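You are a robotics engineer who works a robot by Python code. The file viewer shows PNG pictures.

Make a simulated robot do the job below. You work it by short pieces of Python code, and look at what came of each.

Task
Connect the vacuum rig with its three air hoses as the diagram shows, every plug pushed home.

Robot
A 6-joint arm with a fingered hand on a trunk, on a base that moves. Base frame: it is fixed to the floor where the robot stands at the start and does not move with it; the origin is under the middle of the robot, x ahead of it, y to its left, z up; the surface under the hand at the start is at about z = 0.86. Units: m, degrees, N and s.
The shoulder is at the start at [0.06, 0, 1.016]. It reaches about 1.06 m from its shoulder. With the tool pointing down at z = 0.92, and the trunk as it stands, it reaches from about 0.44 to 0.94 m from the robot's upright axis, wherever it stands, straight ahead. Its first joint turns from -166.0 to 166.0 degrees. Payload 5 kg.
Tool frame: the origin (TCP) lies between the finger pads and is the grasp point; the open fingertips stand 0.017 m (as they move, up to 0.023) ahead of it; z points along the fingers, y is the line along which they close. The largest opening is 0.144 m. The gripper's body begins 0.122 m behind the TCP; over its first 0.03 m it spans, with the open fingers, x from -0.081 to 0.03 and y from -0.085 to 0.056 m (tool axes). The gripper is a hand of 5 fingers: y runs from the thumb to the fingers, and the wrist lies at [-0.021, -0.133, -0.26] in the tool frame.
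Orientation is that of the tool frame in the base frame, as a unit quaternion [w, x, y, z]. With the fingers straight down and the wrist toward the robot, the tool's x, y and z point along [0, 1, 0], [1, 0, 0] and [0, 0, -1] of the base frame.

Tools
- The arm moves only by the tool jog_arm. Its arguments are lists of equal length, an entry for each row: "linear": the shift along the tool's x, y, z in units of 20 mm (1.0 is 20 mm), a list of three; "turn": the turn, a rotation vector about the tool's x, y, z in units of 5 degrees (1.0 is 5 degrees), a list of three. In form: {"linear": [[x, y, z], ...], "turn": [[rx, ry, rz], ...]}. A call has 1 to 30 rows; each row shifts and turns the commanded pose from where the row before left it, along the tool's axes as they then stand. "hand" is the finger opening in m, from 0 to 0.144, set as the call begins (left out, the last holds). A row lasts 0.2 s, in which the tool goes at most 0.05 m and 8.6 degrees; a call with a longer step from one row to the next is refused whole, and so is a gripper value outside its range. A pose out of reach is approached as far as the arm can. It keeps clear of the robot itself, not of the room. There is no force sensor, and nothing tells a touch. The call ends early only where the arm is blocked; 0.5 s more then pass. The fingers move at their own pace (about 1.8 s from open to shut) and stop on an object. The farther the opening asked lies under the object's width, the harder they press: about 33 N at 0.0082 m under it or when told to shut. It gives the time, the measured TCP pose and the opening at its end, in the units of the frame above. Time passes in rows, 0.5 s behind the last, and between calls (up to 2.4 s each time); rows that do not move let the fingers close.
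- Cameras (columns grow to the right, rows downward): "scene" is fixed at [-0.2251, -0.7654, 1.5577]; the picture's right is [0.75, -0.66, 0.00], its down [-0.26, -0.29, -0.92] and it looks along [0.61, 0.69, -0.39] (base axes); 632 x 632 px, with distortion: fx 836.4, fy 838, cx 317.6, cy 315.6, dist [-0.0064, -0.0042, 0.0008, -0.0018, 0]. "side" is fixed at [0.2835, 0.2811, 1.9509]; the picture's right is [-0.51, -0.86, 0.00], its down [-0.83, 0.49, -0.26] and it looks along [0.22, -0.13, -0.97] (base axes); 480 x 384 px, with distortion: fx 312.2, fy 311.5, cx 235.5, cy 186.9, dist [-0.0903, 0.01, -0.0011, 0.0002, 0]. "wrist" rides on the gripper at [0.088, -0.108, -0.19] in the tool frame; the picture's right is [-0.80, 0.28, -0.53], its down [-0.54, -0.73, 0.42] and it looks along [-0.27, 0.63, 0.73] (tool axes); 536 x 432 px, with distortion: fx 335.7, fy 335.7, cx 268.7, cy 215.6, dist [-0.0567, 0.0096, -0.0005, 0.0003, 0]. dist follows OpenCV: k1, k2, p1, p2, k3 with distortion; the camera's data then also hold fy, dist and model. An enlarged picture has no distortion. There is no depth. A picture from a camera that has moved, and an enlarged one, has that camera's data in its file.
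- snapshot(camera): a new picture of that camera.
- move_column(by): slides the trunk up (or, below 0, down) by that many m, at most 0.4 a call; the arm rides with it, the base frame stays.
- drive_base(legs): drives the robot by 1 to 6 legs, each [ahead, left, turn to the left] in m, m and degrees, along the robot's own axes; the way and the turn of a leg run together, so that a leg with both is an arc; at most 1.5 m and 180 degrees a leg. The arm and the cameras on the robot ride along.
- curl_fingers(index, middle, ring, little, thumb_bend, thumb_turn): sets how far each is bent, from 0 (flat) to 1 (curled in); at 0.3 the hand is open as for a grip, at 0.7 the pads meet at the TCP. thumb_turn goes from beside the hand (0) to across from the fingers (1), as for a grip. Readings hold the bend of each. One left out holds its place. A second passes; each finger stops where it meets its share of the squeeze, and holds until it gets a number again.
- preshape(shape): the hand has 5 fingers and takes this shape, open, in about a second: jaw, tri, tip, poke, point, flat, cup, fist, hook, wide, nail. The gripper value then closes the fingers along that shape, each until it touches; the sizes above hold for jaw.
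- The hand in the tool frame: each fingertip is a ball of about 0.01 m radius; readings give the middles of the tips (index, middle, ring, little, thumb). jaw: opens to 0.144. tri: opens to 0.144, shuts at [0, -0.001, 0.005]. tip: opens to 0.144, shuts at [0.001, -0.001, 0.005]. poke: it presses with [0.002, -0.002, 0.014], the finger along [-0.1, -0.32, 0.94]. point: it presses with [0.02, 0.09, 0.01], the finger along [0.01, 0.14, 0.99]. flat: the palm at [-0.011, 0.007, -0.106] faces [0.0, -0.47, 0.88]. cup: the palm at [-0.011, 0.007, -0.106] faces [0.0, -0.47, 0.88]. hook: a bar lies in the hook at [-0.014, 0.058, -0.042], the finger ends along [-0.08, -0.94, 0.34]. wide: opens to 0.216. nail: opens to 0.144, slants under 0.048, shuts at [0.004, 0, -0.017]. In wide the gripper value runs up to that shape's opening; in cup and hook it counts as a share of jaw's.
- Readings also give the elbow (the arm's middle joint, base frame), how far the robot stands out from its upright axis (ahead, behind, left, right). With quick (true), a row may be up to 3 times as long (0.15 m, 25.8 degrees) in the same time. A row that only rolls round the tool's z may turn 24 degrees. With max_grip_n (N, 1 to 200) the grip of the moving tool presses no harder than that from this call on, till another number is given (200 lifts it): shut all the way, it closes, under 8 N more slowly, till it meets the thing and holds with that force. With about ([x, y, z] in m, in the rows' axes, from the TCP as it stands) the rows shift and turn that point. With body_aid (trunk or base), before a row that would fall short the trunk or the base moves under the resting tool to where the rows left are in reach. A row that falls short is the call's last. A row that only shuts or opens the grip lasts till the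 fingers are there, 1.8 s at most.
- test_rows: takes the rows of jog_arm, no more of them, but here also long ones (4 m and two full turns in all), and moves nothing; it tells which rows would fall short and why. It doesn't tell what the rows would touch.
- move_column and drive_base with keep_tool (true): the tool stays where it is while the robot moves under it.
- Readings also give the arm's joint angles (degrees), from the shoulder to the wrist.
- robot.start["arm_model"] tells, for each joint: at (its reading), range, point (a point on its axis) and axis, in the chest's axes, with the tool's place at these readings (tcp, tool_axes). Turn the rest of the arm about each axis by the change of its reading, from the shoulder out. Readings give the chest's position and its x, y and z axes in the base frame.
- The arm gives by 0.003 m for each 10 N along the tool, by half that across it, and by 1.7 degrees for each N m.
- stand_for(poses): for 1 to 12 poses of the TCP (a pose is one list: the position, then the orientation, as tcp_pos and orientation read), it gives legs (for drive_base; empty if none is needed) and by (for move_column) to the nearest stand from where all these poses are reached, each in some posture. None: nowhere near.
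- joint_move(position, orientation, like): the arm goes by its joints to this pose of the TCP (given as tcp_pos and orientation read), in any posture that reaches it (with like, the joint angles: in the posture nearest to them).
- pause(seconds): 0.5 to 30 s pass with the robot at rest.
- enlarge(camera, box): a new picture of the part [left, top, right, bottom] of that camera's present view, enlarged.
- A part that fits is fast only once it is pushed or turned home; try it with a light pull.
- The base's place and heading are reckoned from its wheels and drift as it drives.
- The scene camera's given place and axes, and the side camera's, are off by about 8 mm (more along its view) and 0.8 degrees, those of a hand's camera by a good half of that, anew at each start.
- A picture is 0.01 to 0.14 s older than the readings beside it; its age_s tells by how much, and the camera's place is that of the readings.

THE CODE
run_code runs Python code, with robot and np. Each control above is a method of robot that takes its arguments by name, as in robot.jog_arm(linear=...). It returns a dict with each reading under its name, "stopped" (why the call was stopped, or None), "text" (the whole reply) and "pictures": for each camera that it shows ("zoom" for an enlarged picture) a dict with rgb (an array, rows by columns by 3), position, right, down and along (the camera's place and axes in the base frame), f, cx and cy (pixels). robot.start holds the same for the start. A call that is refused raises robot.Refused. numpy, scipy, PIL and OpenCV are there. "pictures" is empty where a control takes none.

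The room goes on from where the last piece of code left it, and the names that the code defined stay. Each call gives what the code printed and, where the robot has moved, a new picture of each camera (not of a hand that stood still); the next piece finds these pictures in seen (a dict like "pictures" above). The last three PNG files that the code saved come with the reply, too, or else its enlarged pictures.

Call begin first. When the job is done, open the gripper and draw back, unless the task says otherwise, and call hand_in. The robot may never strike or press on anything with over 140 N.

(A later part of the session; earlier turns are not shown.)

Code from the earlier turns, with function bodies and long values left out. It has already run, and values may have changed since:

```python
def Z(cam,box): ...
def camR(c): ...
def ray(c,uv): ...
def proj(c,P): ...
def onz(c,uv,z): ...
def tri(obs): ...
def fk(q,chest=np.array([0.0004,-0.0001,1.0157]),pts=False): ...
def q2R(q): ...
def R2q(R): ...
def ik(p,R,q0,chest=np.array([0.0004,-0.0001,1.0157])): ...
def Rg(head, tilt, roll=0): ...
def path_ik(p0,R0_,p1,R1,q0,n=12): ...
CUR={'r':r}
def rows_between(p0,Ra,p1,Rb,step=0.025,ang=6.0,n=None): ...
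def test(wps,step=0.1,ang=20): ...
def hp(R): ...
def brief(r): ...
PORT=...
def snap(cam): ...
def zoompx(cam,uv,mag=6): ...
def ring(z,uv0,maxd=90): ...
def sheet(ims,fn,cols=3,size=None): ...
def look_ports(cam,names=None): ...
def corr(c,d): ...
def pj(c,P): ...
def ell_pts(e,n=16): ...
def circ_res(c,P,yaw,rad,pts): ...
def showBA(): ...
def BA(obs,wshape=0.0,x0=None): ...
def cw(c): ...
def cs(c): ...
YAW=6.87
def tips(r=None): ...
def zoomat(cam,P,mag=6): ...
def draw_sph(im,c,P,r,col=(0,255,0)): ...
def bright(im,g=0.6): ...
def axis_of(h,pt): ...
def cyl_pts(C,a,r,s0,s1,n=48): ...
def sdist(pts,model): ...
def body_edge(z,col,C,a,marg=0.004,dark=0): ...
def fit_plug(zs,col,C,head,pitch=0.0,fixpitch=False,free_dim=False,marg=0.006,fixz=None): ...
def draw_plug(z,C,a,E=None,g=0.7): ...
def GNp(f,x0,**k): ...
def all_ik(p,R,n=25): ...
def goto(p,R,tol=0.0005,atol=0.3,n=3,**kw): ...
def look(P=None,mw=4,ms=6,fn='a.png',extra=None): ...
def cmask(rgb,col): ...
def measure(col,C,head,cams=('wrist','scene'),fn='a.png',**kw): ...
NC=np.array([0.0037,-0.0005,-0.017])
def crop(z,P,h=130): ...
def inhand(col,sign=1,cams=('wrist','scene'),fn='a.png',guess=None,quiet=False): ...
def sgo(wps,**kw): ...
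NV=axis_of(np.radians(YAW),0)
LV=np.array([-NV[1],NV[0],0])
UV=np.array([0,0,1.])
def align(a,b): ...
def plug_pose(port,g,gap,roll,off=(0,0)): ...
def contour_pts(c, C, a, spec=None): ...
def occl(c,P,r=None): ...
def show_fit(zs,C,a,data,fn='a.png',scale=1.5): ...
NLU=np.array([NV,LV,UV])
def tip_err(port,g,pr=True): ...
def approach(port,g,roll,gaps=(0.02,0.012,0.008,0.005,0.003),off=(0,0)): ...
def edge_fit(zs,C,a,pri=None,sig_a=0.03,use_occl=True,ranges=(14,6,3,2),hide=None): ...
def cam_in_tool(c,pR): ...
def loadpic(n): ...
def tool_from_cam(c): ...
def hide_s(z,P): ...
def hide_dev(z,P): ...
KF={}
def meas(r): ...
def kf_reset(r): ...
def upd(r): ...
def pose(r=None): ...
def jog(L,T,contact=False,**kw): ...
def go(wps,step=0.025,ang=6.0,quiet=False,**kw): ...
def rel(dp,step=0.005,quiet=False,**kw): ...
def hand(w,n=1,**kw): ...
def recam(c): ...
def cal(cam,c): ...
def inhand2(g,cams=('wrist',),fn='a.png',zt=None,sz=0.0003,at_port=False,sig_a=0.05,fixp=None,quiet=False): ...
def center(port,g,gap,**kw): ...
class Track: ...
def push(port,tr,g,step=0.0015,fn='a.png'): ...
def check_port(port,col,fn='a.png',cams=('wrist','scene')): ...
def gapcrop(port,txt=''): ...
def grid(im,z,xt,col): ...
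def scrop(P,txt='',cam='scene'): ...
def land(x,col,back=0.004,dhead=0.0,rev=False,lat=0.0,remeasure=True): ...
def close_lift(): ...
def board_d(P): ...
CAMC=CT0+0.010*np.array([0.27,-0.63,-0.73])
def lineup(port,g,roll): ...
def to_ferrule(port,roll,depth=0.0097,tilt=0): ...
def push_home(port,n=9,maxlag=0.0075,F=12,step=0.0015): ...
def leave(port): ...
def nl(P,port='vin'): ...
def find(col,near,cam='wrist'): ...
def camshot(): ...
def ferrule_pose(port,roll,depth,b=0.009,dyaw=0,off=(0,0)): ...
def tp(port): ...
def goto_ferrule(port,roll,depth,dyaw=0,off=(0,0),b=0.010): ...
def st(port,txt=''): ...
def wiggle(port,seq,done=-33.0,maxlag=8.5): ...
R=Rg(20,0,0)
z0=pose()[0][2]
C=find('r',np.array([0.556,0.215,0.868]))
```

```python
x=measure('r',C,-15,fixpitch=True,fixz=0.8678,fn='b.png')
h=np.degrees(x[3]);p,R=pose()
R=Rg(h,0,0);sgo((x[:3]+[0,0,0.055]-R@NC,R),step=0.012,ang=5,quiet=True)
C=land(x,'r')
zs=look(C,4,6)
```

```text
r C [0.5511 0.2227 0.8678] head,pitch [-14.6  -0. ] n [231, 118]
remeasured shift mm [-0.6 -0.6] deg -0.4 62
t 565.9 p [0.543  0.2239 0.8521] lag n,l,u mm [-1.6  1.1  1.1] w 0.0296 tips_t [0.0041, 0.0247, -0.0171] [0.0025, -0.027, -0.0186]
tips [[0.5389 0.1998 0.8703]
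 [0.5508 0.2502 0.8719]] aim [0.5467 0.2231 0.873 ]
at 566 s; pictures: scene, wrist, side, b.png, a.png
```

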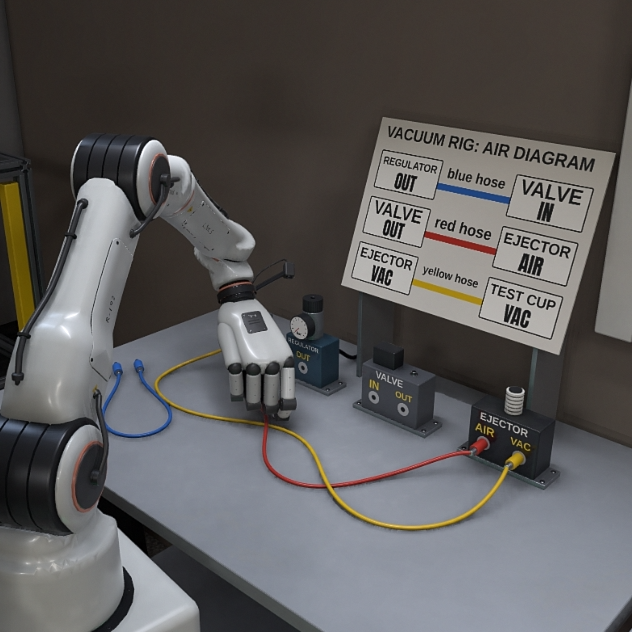

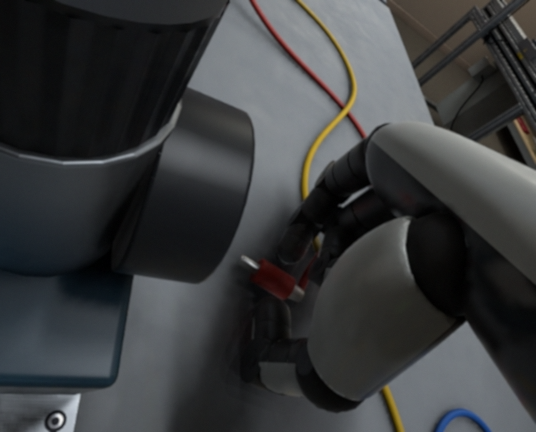

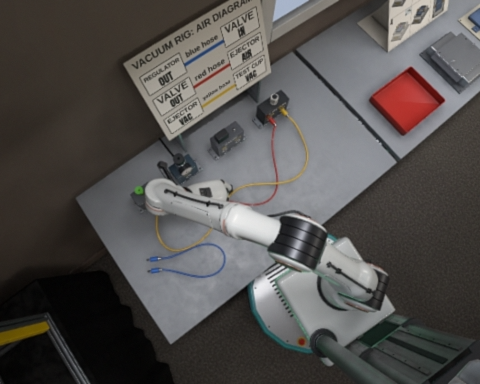

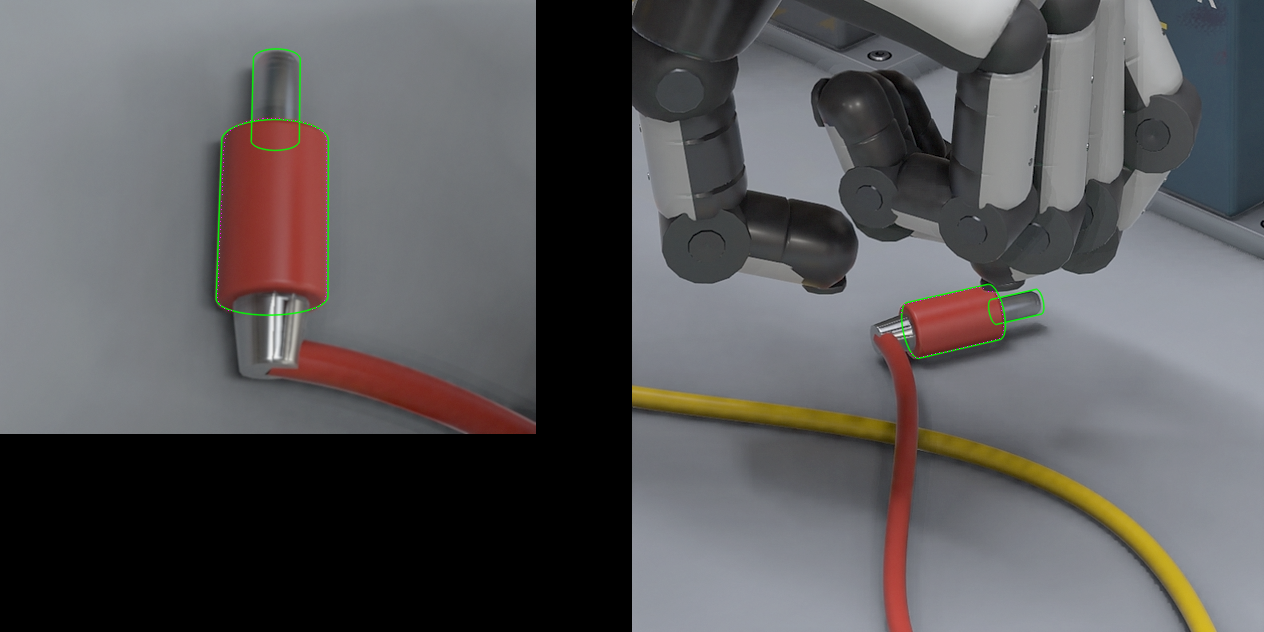

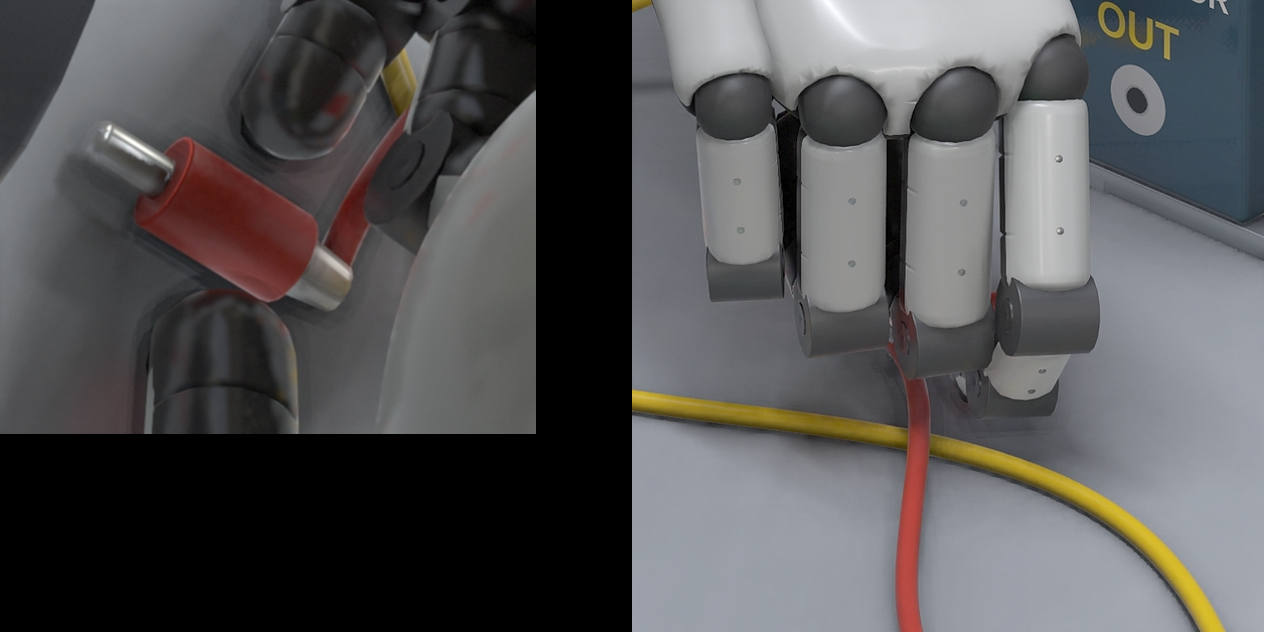

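```python
ok=close_lift();print(ok)
if ok:
    rel([0,0,0.014],step=0.004,quiet=True)
    z0=pose()[0][2]
    sgo([(np.array([0.54,0.19,z0]),Rg(0,0,0)),(np.array([0.575,0.09,z0]),Rg(YAW,0,0))],step=0.008,ang=3)
    g=(np.array([0.0073,-0.0,-0.0131]),np.array([0.999,0.0,0.]))
    g=inhand2(g,sz=0.0004);g=inhand2((np.r_[g[0][:2],-0.0131],g[1]),sz=0.0004)
```

```text
t 567.4 w 0.013 tips_t [0.0056, 0.0151, -0.0169] [0.0031, -0.019, -0.0185] lag [-0.9 -0.3  1.4]
w 0.0112
t 570.6 p [0.5429 0.2235 0.8697] lag n,l,u mm [-0.1 -0.9 -0.5] w 0.0112 tips_t [0.0049, 0.015, -0.0167] [0.0029, -0.0184, -0.0174]
t 571.5 w 0.0091 tips_t [0.0041, 0.014, -0.0159] [0.003, -0.0186, -0.0167] lag [-0.1 -0.7 -0.5]
True
t 576.9 p [0.5753 0.0893 0.8846] h/t/r [ 6.64 -0.02  0.21] w 0.009 J [-24, 24, 0, 105, -61, 82, 104] chestz 1.0624 
   lag mm [ 0.4 -0.9  1.1]
C_t [  7.7  -0.8 -13.3] a_t [ 0.999 -0.014  0.034] tip_t [ 34.2  -1.2 -12.4] sd [0.15 0.23 0.33] [0.3 0.5] n [68]
C_t [  7.7  -0.7 -13.3] a_t [ 0.999 -0.014  0.035] tip_t [ 34.2  -1.1 -12.3] sd [0.15 0.24 0.33] [0.4 0.5] n [67]
at 577 s; pictures: scene, wrist, side, a.png
```

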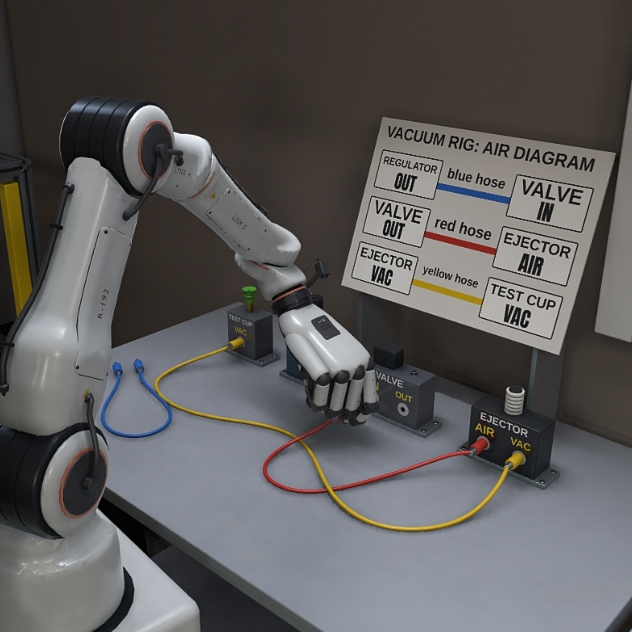

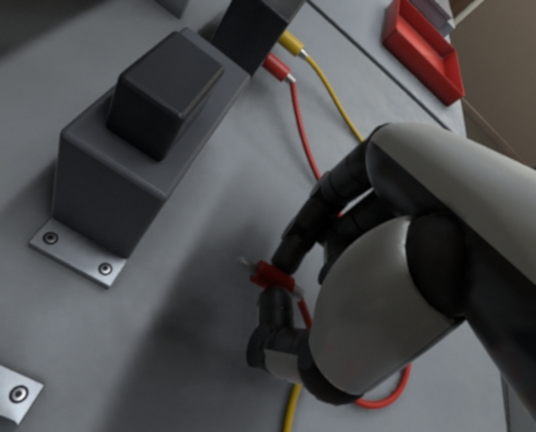

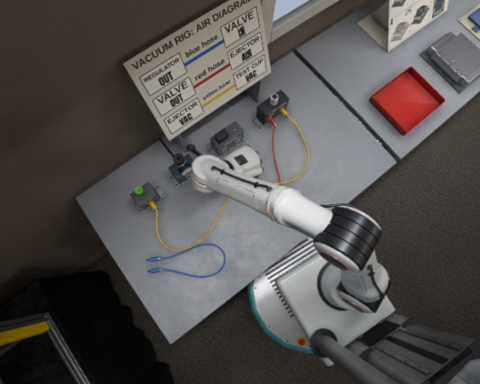

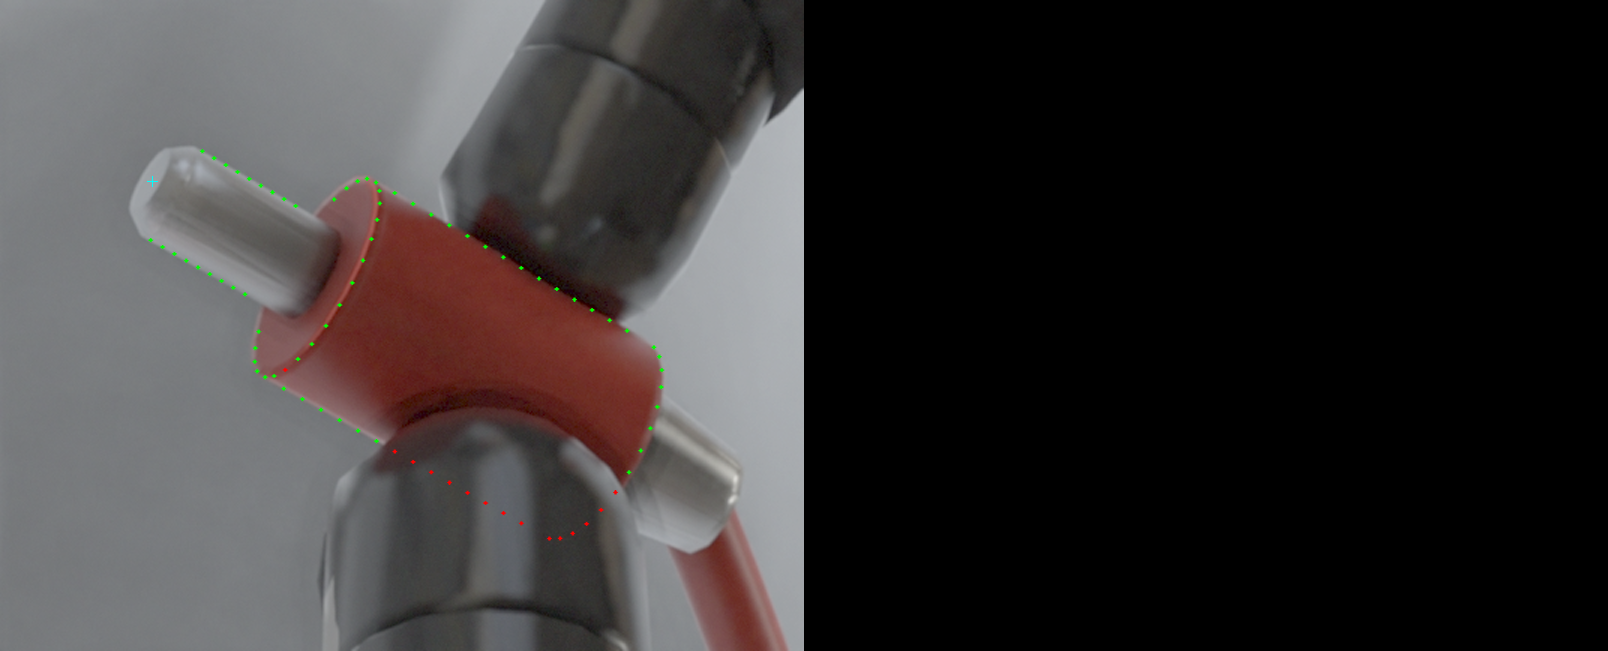

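```python
for roll in (-5,0,5,10):
    p,R=plug_pose('vout',g,-0.011,roll);print(roll,board_d(p+R@CAMC),p+R@CAMC)
ROLL=0
p1,R1=plug_pose('vout',g,0.035,ROLL)
sgo((p1,R1),step=0.008,ang=3)
g=inhand2(g,at_port=True,zt=-0.0131)
g=lineup('vout',g,ROLL)
```

```text
-5 0.03900226611304162 [0.7167 0.1739 1.0719]
0 0.04252042072715191 [0.7186 0.1582 1.0824]
5 0.045562599062189964 [0.7206 0.1417 1.0914]
10 0.048105648304108815 [0.7227 0.1244 1.099 ]
t 579.9 p [0.6013 0.0315 0.8828] h/t/r [ 6.11  2.05 -0.05] w 0.0095 J [-18, 24, 0, 106, -63, 76, 104] chestz 1.0624 
   lag mm [-2.5  1.1  0.1]
C_t [  7.6  -0.4 -13.2] a_t [ 0.999 -0.014  0.036] tip_t [ 34.1  -0.8 -12.3] sd [0.12 0.19 0.27] [0.4 0.5] n [66]
  tip n,l,u mm [-31.    0.2  -0.3] axis err deg l,u [ 0.  -0.1] w 0.0095
C_t [  7.6  -0.4 -13.3] a_t [ 0.999 -0.015  0.035] tip_t [ 34.1  -0.8 -12.3] sd [0.1  0.14 0.19] [0.4 0.5] n [65]
  tip n,l,u mm [-26.9  -0.1   0. ] axis err deg l,u [ 0. -0.] w 0.0095
C_t [  7.6  -0.4 -13.3] a_t [ 0.999 -0.015  0.035] tip_t [ 34.1  -0.8 -12.4] sd [0.1  0.14 0.19] [0.4 0.5] n [65]
  tip n,l,u mm [-23.   -0.    0.1] axis err deg l,u [ 0.1 -0. ] w 0.0095
C_t [  7.6  -0.4 -13.4] a_t [ 0.999 -0.016  0.034] tip_t [ 34.1  -0.9 -12.5] sd [0.1  0.14 0.19] [0.4 0.5] n [66]
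  tip n,l,u mm [-18.8  -0.1  -0.5] axis err deg l,u [0.1 0. ] w 0.0095
C_t [  7.6  -0.5 -13.4] a_t [ 0.999 -0.014  0.036] tip_t [ 34.1  -0.8 -12.5] sd [0.1  0.14 0.19] [0.4 0.5] n [64]
pitch [0.035 0.035 0.034 0.036]
C_t [  7.6  -0.5 -13.4] a_t [ 0.999 -0.015  0.035] tip_t [ 34.1  -0.9 -12.5] sd [0.09 0.14 0.19] [0.3 0.2] n [65]
  tip n,l,u mm [-15.    0.1  -0. ] axis err deg l,u [ 0. -0.] w 0.0095
  tip n,l,u mm [-10.9   0.1   0.1] axis err deg l,u [ 0. -0.] w 0.0095
  tip n,l,u mm [-10.9   0.2   0.1] axis err deg l,u [ 0. -0.] w 0.0095
  tip n,l,u mm [-7.1  0.2  0.1] axis err deg l,u [ 0.3 -0. ] w 0.0095
  tip n,l,u mm [-4.1  0.1  0. ] axis err deg l,u [ 0.4 -0. ] w 0.0095
C_t [  7.7  -0.6 -13.5] a_t [ 0.999 -0.031  0.035] tip_t [ 34.1  -1.4 -12.6] sd [0.12 0.15 0.2 ] [0.5 0.2] n [30]
  tip n,l,u mm [-2.1  0.2  0. ] axis err deg l,u [ 1. -0.] w 0.0095
at 586 s; pictures: scene, wrist, side, a.png
```

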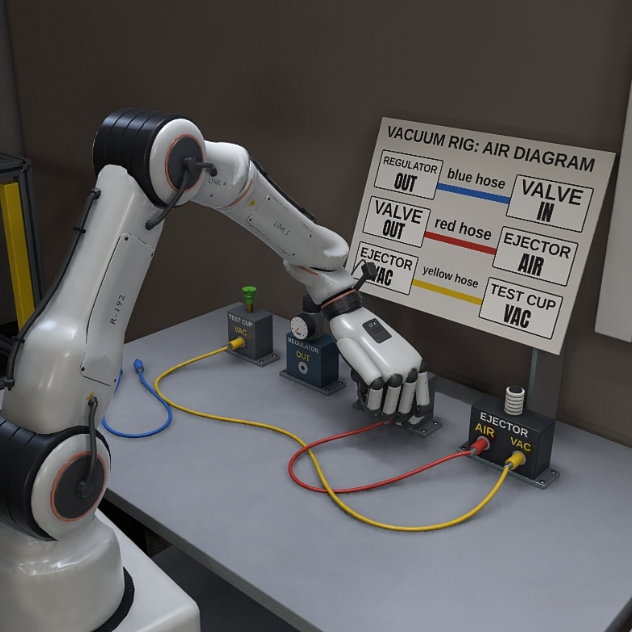

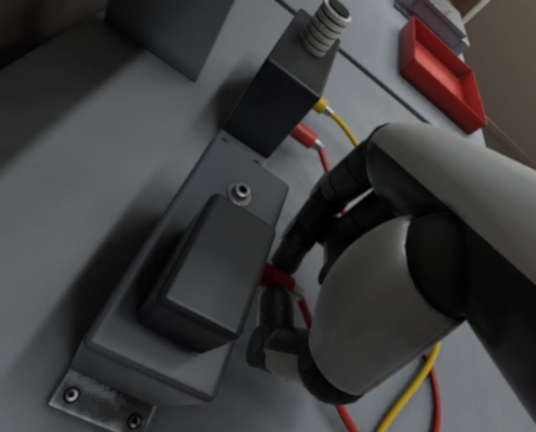

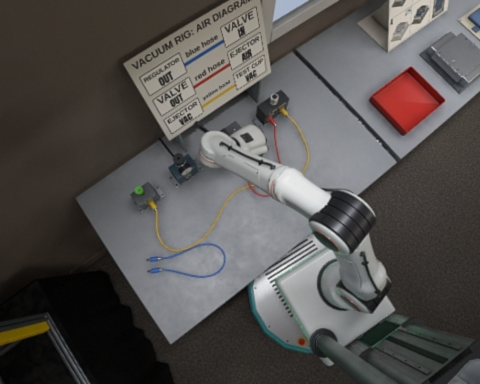

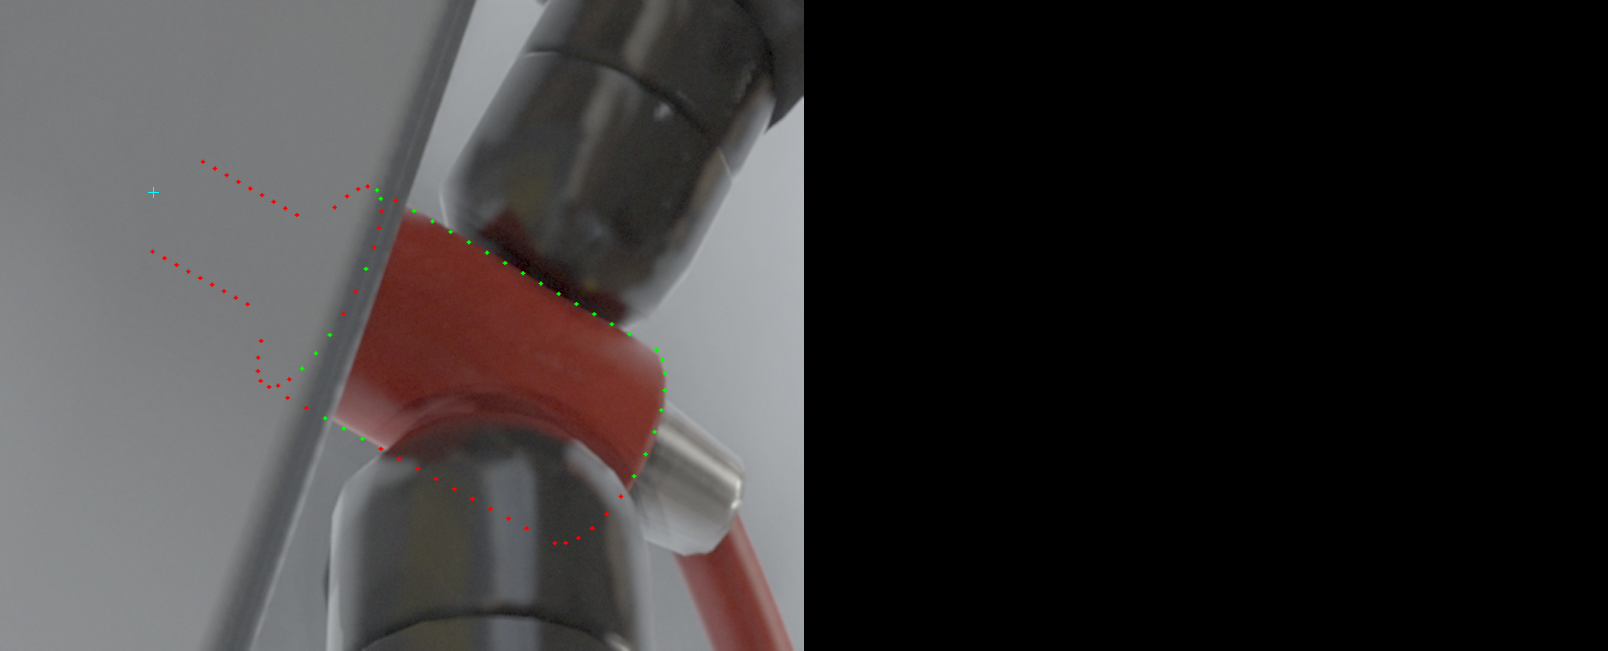

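```python
a_=np.array([0.999,-0.015,0.035]);g=(np.array([0.0076,-0.00045,-0.0133]),a_/np.linalg.norm(a_))
tip_err('vout',g);center('vout',g,0.002);tip_err('vout',g)
tr=Track((71,395),0.867)
def push2(port,tr,g,step=0.002,dl=0,du=0):
    rel(step*NV+dl*LV+du*UV,contact=True,quiet=True)
    d,q=tr();e,_=tip_err(port,g,False)
    print('cmd',(e*1000).round(1),'seen lag',d.round(1),round(float(q),2),'read lag',(NLU@KF['lag']*1000).round(1),'DEPTH',round(e[0]*1000+d[0],1),'w',CUR['r']['gripper_width'])
    return e[0]*1000+d[0],d[0]
def crop(port):
    p,R=pose();z=zoomat('wrist',p+R@g[0],6);return bright(z['rgb'],0.5)[40:400,100:536].copy()
ims=[crop('vout')]
for k in range(7):
    dep,lag=push2('vout',tr,g);ims.append(crop('vout'))
    if lag<-1.3 or dep>9.5: break
sheet(ims,'a.png',4)
```

```text
tip n,l,u mm [-2.2 -0.4 -0.2] axis err deg l,u [ 0.1 -0. ] w 0.0095
  tip n,l,u mm [-2.  -0.1 -0.2] axis err deg l,u [ 0.1 -0. ] w 0.0095
cmd [ 0.  -0.1 -0.2] seen lag [-0.5 -0.2] 0.99 read lag [0.1 0.3 0.4] DEPTH -0.5 w 0.0095
cmd [ 2.  -0.1 -0.2] seen lag [-0.3  0.3] 0.99 read lag [ 0.3  0.2 -1.1] DEPTH 1.7 w 0.0096
cmd [ 4.  -0.1 -0.2] seen lag [-0.6  0.6] 0.98 read lag [0.6 0.9 0.1] DEPTH 3.4 w 0.0096
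cmd [ 6.  -0.1 -0.2] seen lag [-2.   0.1] 0.99 read lag [-2.3 -0.5 -0.7] DEPTH 4.0 w 0.0096
at 588 s; pictures: scene, wrist, side, a.png
```

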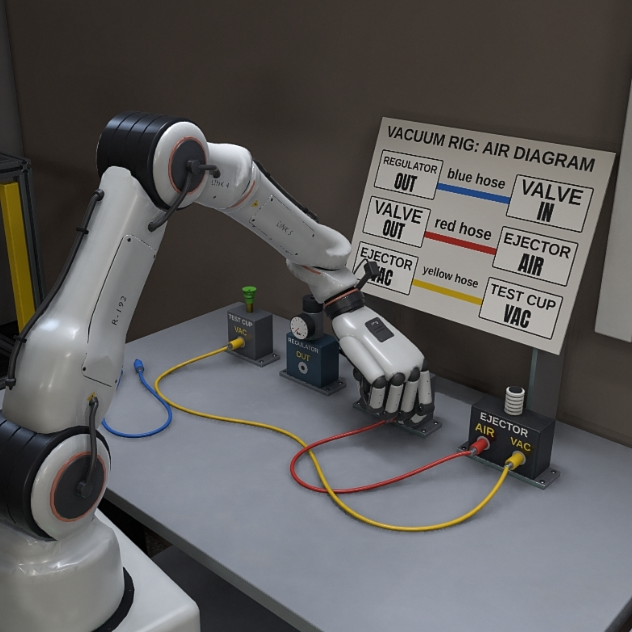

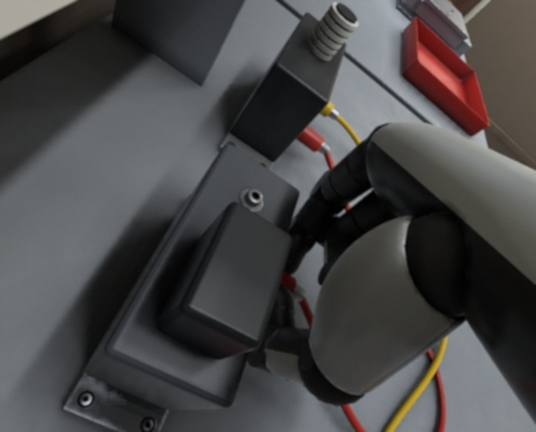

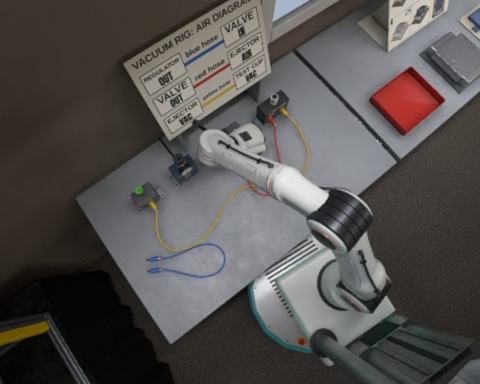

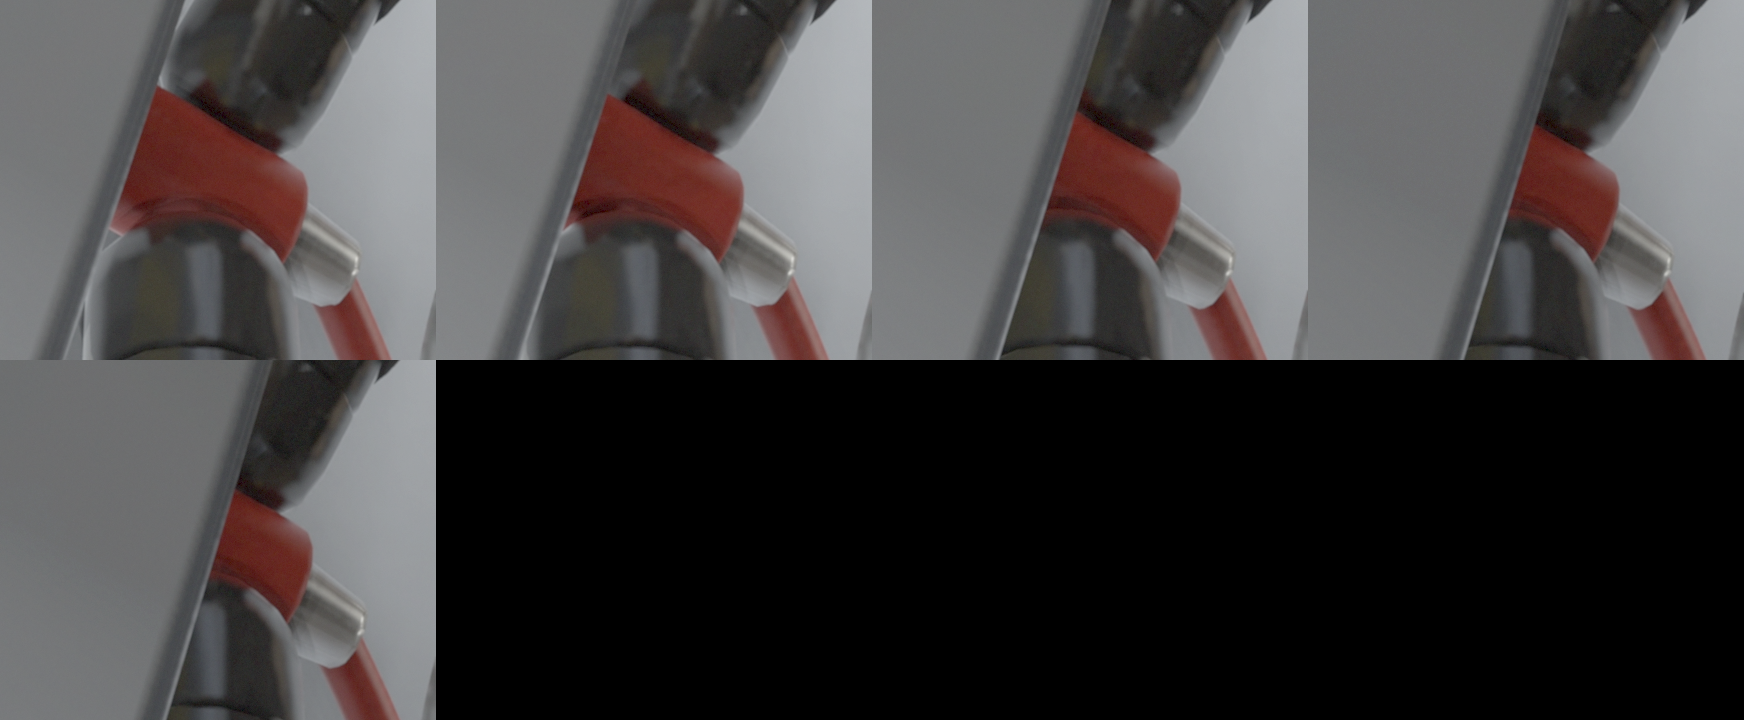

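```python
P=PORT['vout']+np.array([0,-0.02,0.03])
zs=[zoomat('scene',P,6),zoomat('side',P,6),zoomat('wrist',P,3)]
rel(-0.0017*NV,contact=True,quiet=True);print(tr())
sheet([bright(z['rgb'],0.6) for z in zs],'a.png',3)
```

```text
(array([-0.2642, -0.049 ]), np.float32(0.99231416))
at 589 s; pictures: scene, wrist, side, a.png
```

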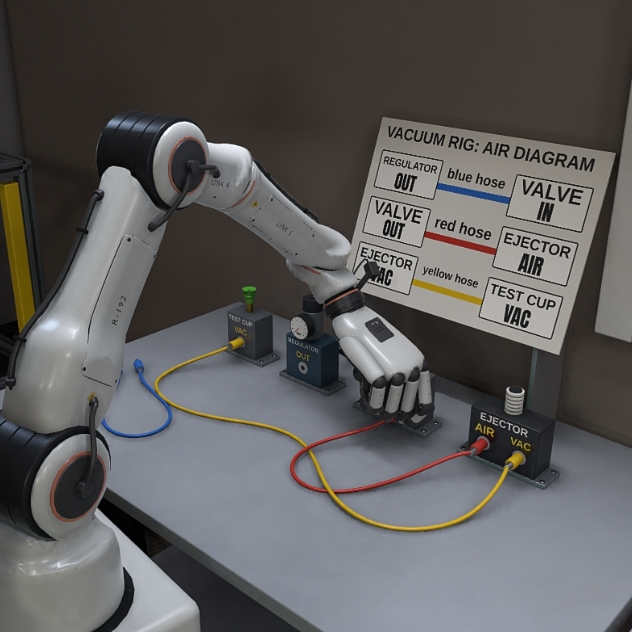

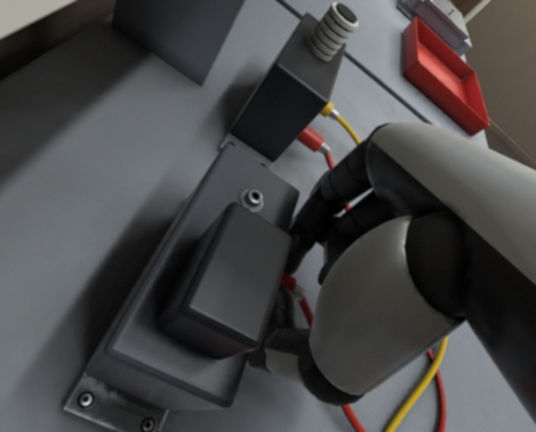

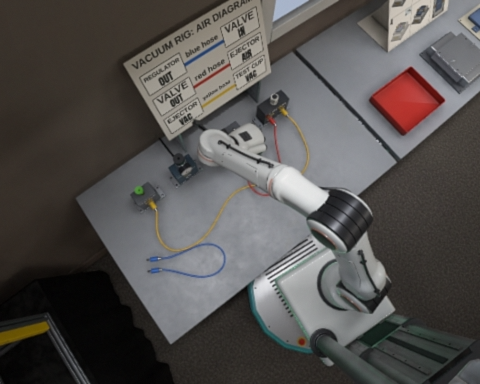

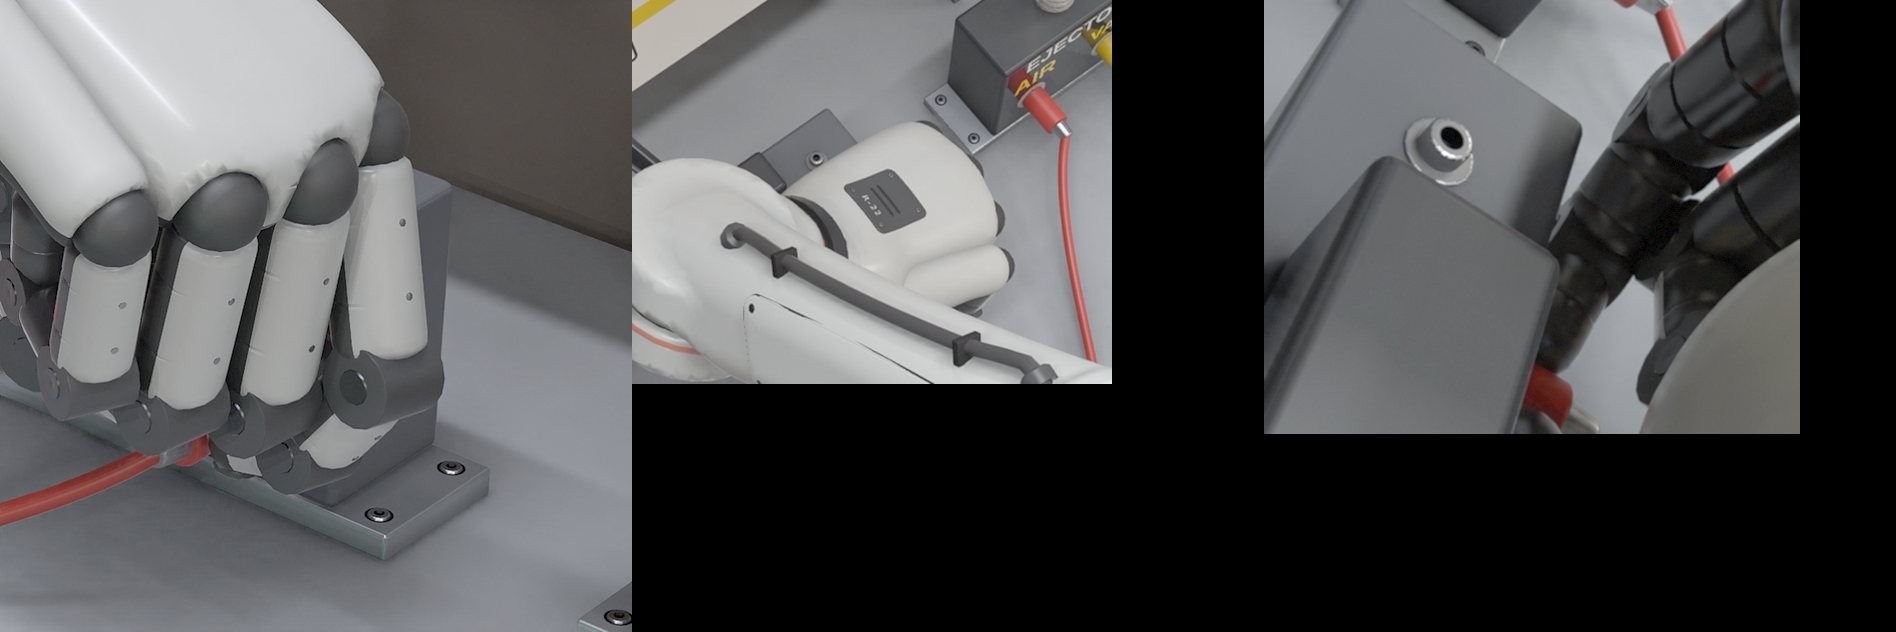

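```python
ims=[]
for dn,dl,du in [(1.3,0,0),(0,0,-0.8),(0,0.8,0),(0,0,0.8),(0,0,0.8),(0,-0.8,0),(0,-0.8,0),(0,0,-0.8)]:
    print((dn,dl,du),end=' ');dep,lag=push2('vout',tr,g,dn/1000,dl/1000,du/1000);ims.append(crop('vout'))
    if dep>4.9: break
sheet(ims,'a.png',4)
```

```text
(1.3, 0, 0) cmd [ 5.6 -0.1 -0.2] seen lag [-1.6  0.2] 0.98 read lag [-0.8  0.3 -0.7] DEPTH 4.0 w 0.0096
(0, 0, -0.8) cmd [ 5.6 -0.1 -1. ] seen lag [-1.1 -0.3] 0.99 read lag [-1.1  0.7 -0.5] DEPTH 4.5 w 0.0096
(0, 0.8, 0) cmd [ 5.6  0.7 -1. ] seen lag [-1.3 -0.2] 0.98 read lag [-0.8 -0.6 -0.1] DEPTH 4.4 w 0.0097
(0, 0, 0.8) cmd [ 5.6  0.7 -0.2] seen lag [-1.2 -0.2] 0.99 read lag [-0.9 -0.   0.1] DEPTH 4.5 w 0.0098
(0, 0, 0.8) cmd [5.6 0.7 0.6] seen lag [-1.3 -0.4] 0.98 read lag [-0.3 -1.1 -0. ] DEPTH 4.4 w 0.0097
(0, -0.8, 0) cmd [ 5.6 -0.1  0.6] seen lag [-1.2  0.3] 0.99 read lag [-0.2 -0.4 -0. ] DEPTH 4.4 w 0.0098
(0, -0.8, 0) cmd [ 5.6 -0.9  0.6] seen lag [-1.5  0.2] 0.98 read lag [-1.9  0.4 -0.4] DEPTH 4.1 w 0.0097
(0, 0, -0.8) cmd [ 5.6 -0.9 -0.2] seen lag [-1.4  0.1] 0.99 read lag [-1.8  0.4  0.3] DEPTH 4.2 w 0.0097
at 593 s; pictures: scene, wrist, side, a.png
```

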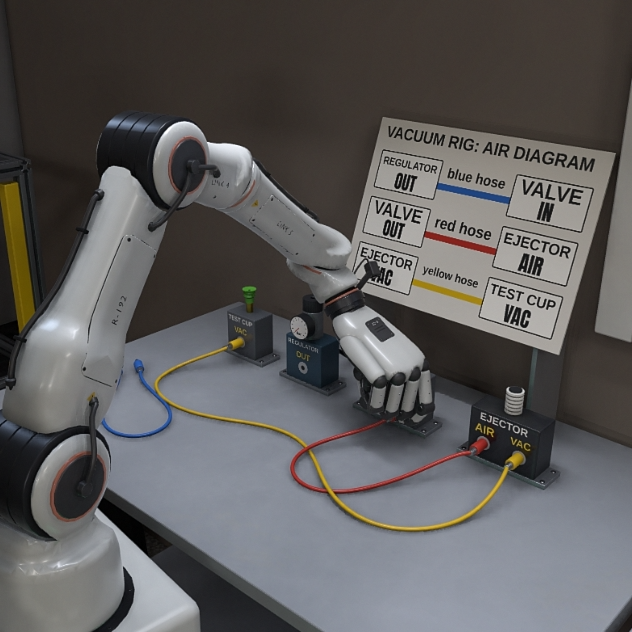

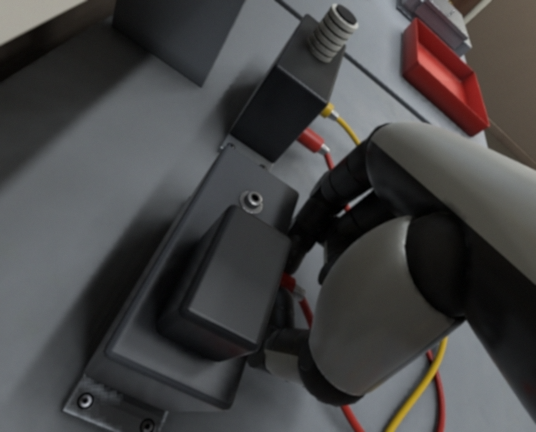

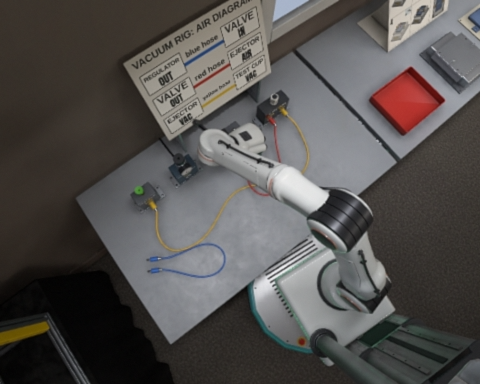

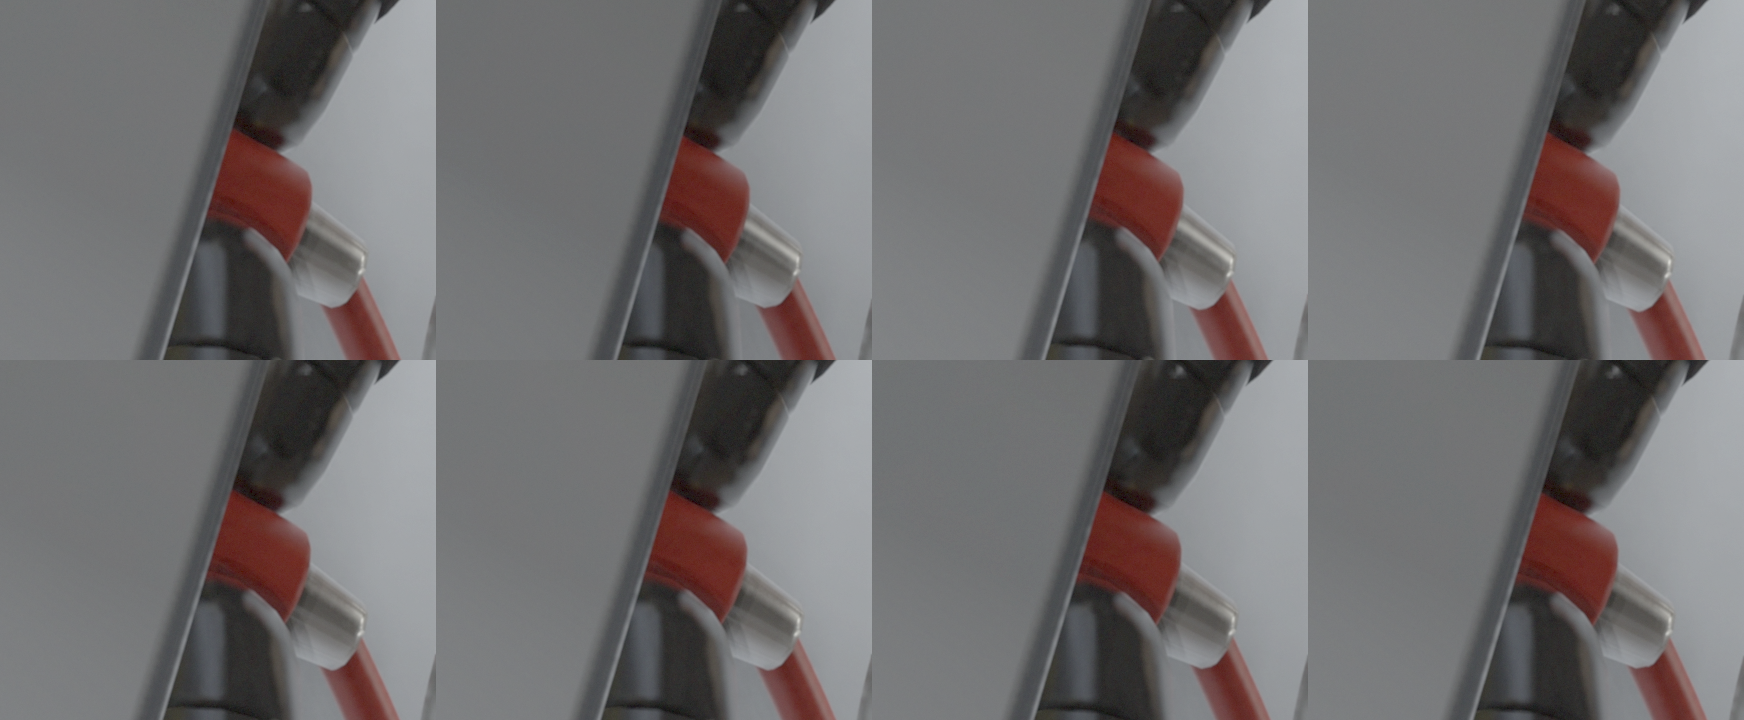

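```python
ims=[]
for dn,dl,du in [(1.0,1.1,-0.2),(1.5,0,0),(1.5,0,0),(1.5,0,0)]:
    print((dn,dl,du),end=' ');dep,lag=push2('vout',tr,g,dn/1000,dl/1000,du/1000);ims.append(crop('vout'))
    if lag<-2.6: break
sheet(ims,'a.png',4)
```

```text
(1.0, 1.1, -0.2) cmd [ 6.6  0.2 -0.4] seen lag [-2.  -0.9] 0.99 read lag [-1.9 -1.2 -1.5] DEPTH 4.6 w 0.0098
(1.5, 0, 0) cmd [ 8.1  0.2 -0.4] seen lag [-1.7 -0.5] 0.98 read lag [-1.4 -0.1 -0.7] DEPTH 6.5 w 0.0098
(1.5, 0, 0) cmd [ 9.6  0.2 -0.4] seen lag [-2.5 -0.9] 0.99 read lag [-2.3 -1.  -1.2] DEPTH 7.1 w 0.0098
(1.5, 0, 0) cmd [11.1  0.2 -0.4] seen lag [-3.1 -0.8] 0.99 read lag [-3.2 -0.1 -1.8] DEPTH 8.0 w 0.0097
at 595 s; pictures: scene, wrist, side, a.png
```

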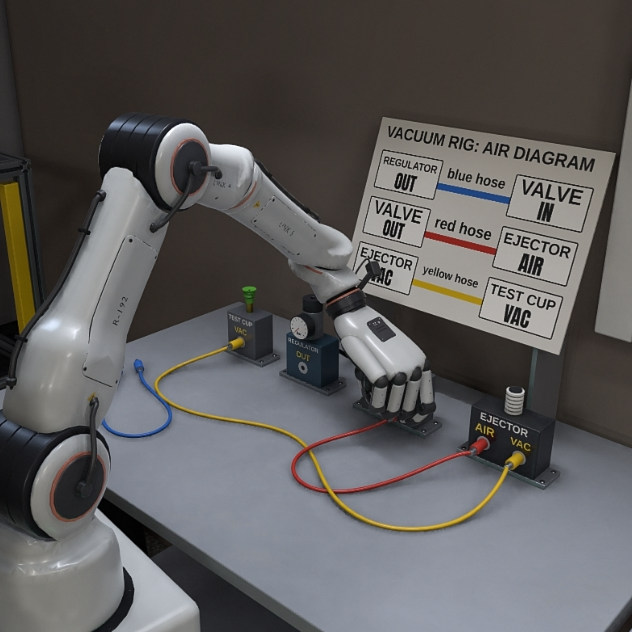

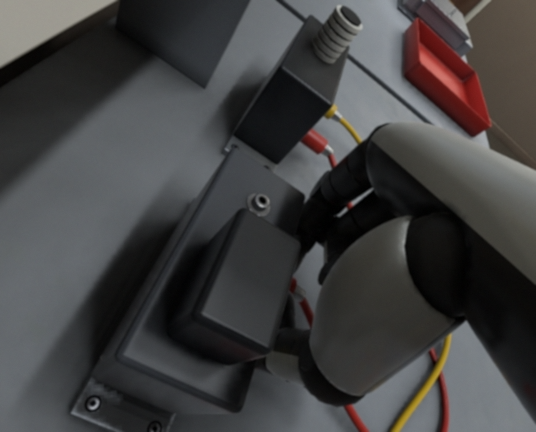

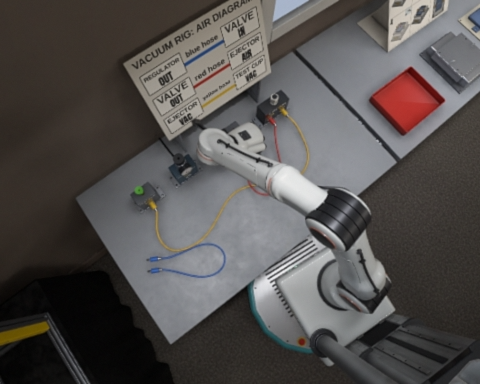

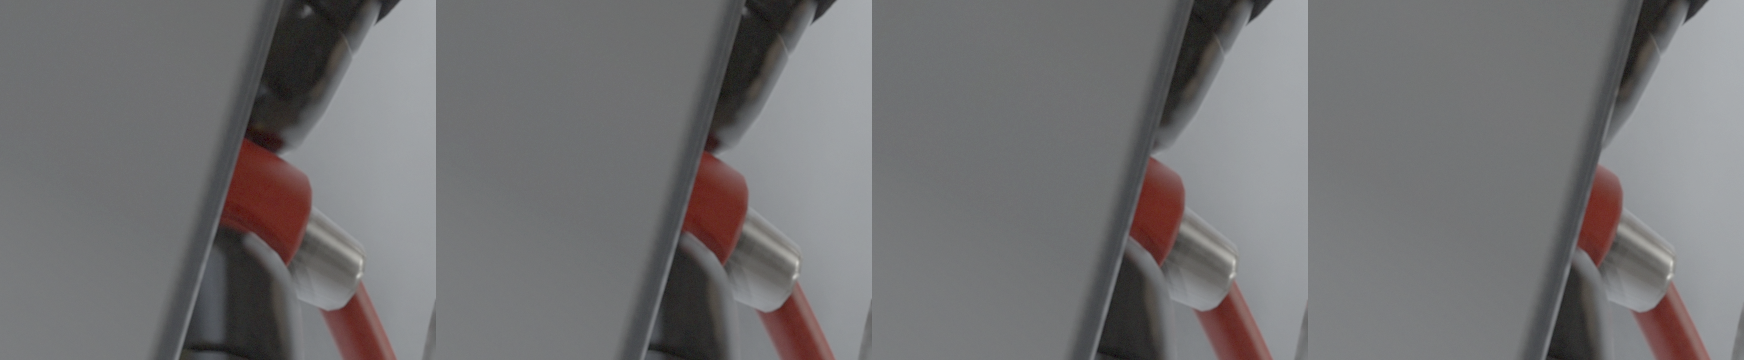

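```python
rel(-0.0027*NV+0.0005*UV*0,contact=True,quiet=True)
hand(0.026,n=2,max_grip_n=5)
rel(-0.004*NV,quiet=True,step=0.004);rel(-0.008*NV+0.014*UV,quiet=True);rel(-0.02*NV+0.025*UV,quiet=True,step=0.01)
sgo((PORT['vout']-0.13*NV+0.07*UV+0.01*LV,Rg(YAW,20)),step=0.015)
zs=check_port('vout','r')
```

```text
t 597.2 w 0.0261 tips_t [0.0023, 0.0237, -0.0159] [0.0029, -0.0257, -0.0172] lag [ 0.1  0.7 -0.6]
t 602.1 p [0.5407 0.0347 0.967 ] h/t/r [ 6.61 20.05  0.29] w 0.0261 J [-23, -1, 0, 127, -69, 69, 124] chestz 1.0634 
   lag mm [-0.   1.   1.2]
vout front face n,l,u mm [-5.5 -0.2 -0.8] [6.5 1. ] [193, 111]
at 602 s; pictures: scene, wrist, side, a.png
```

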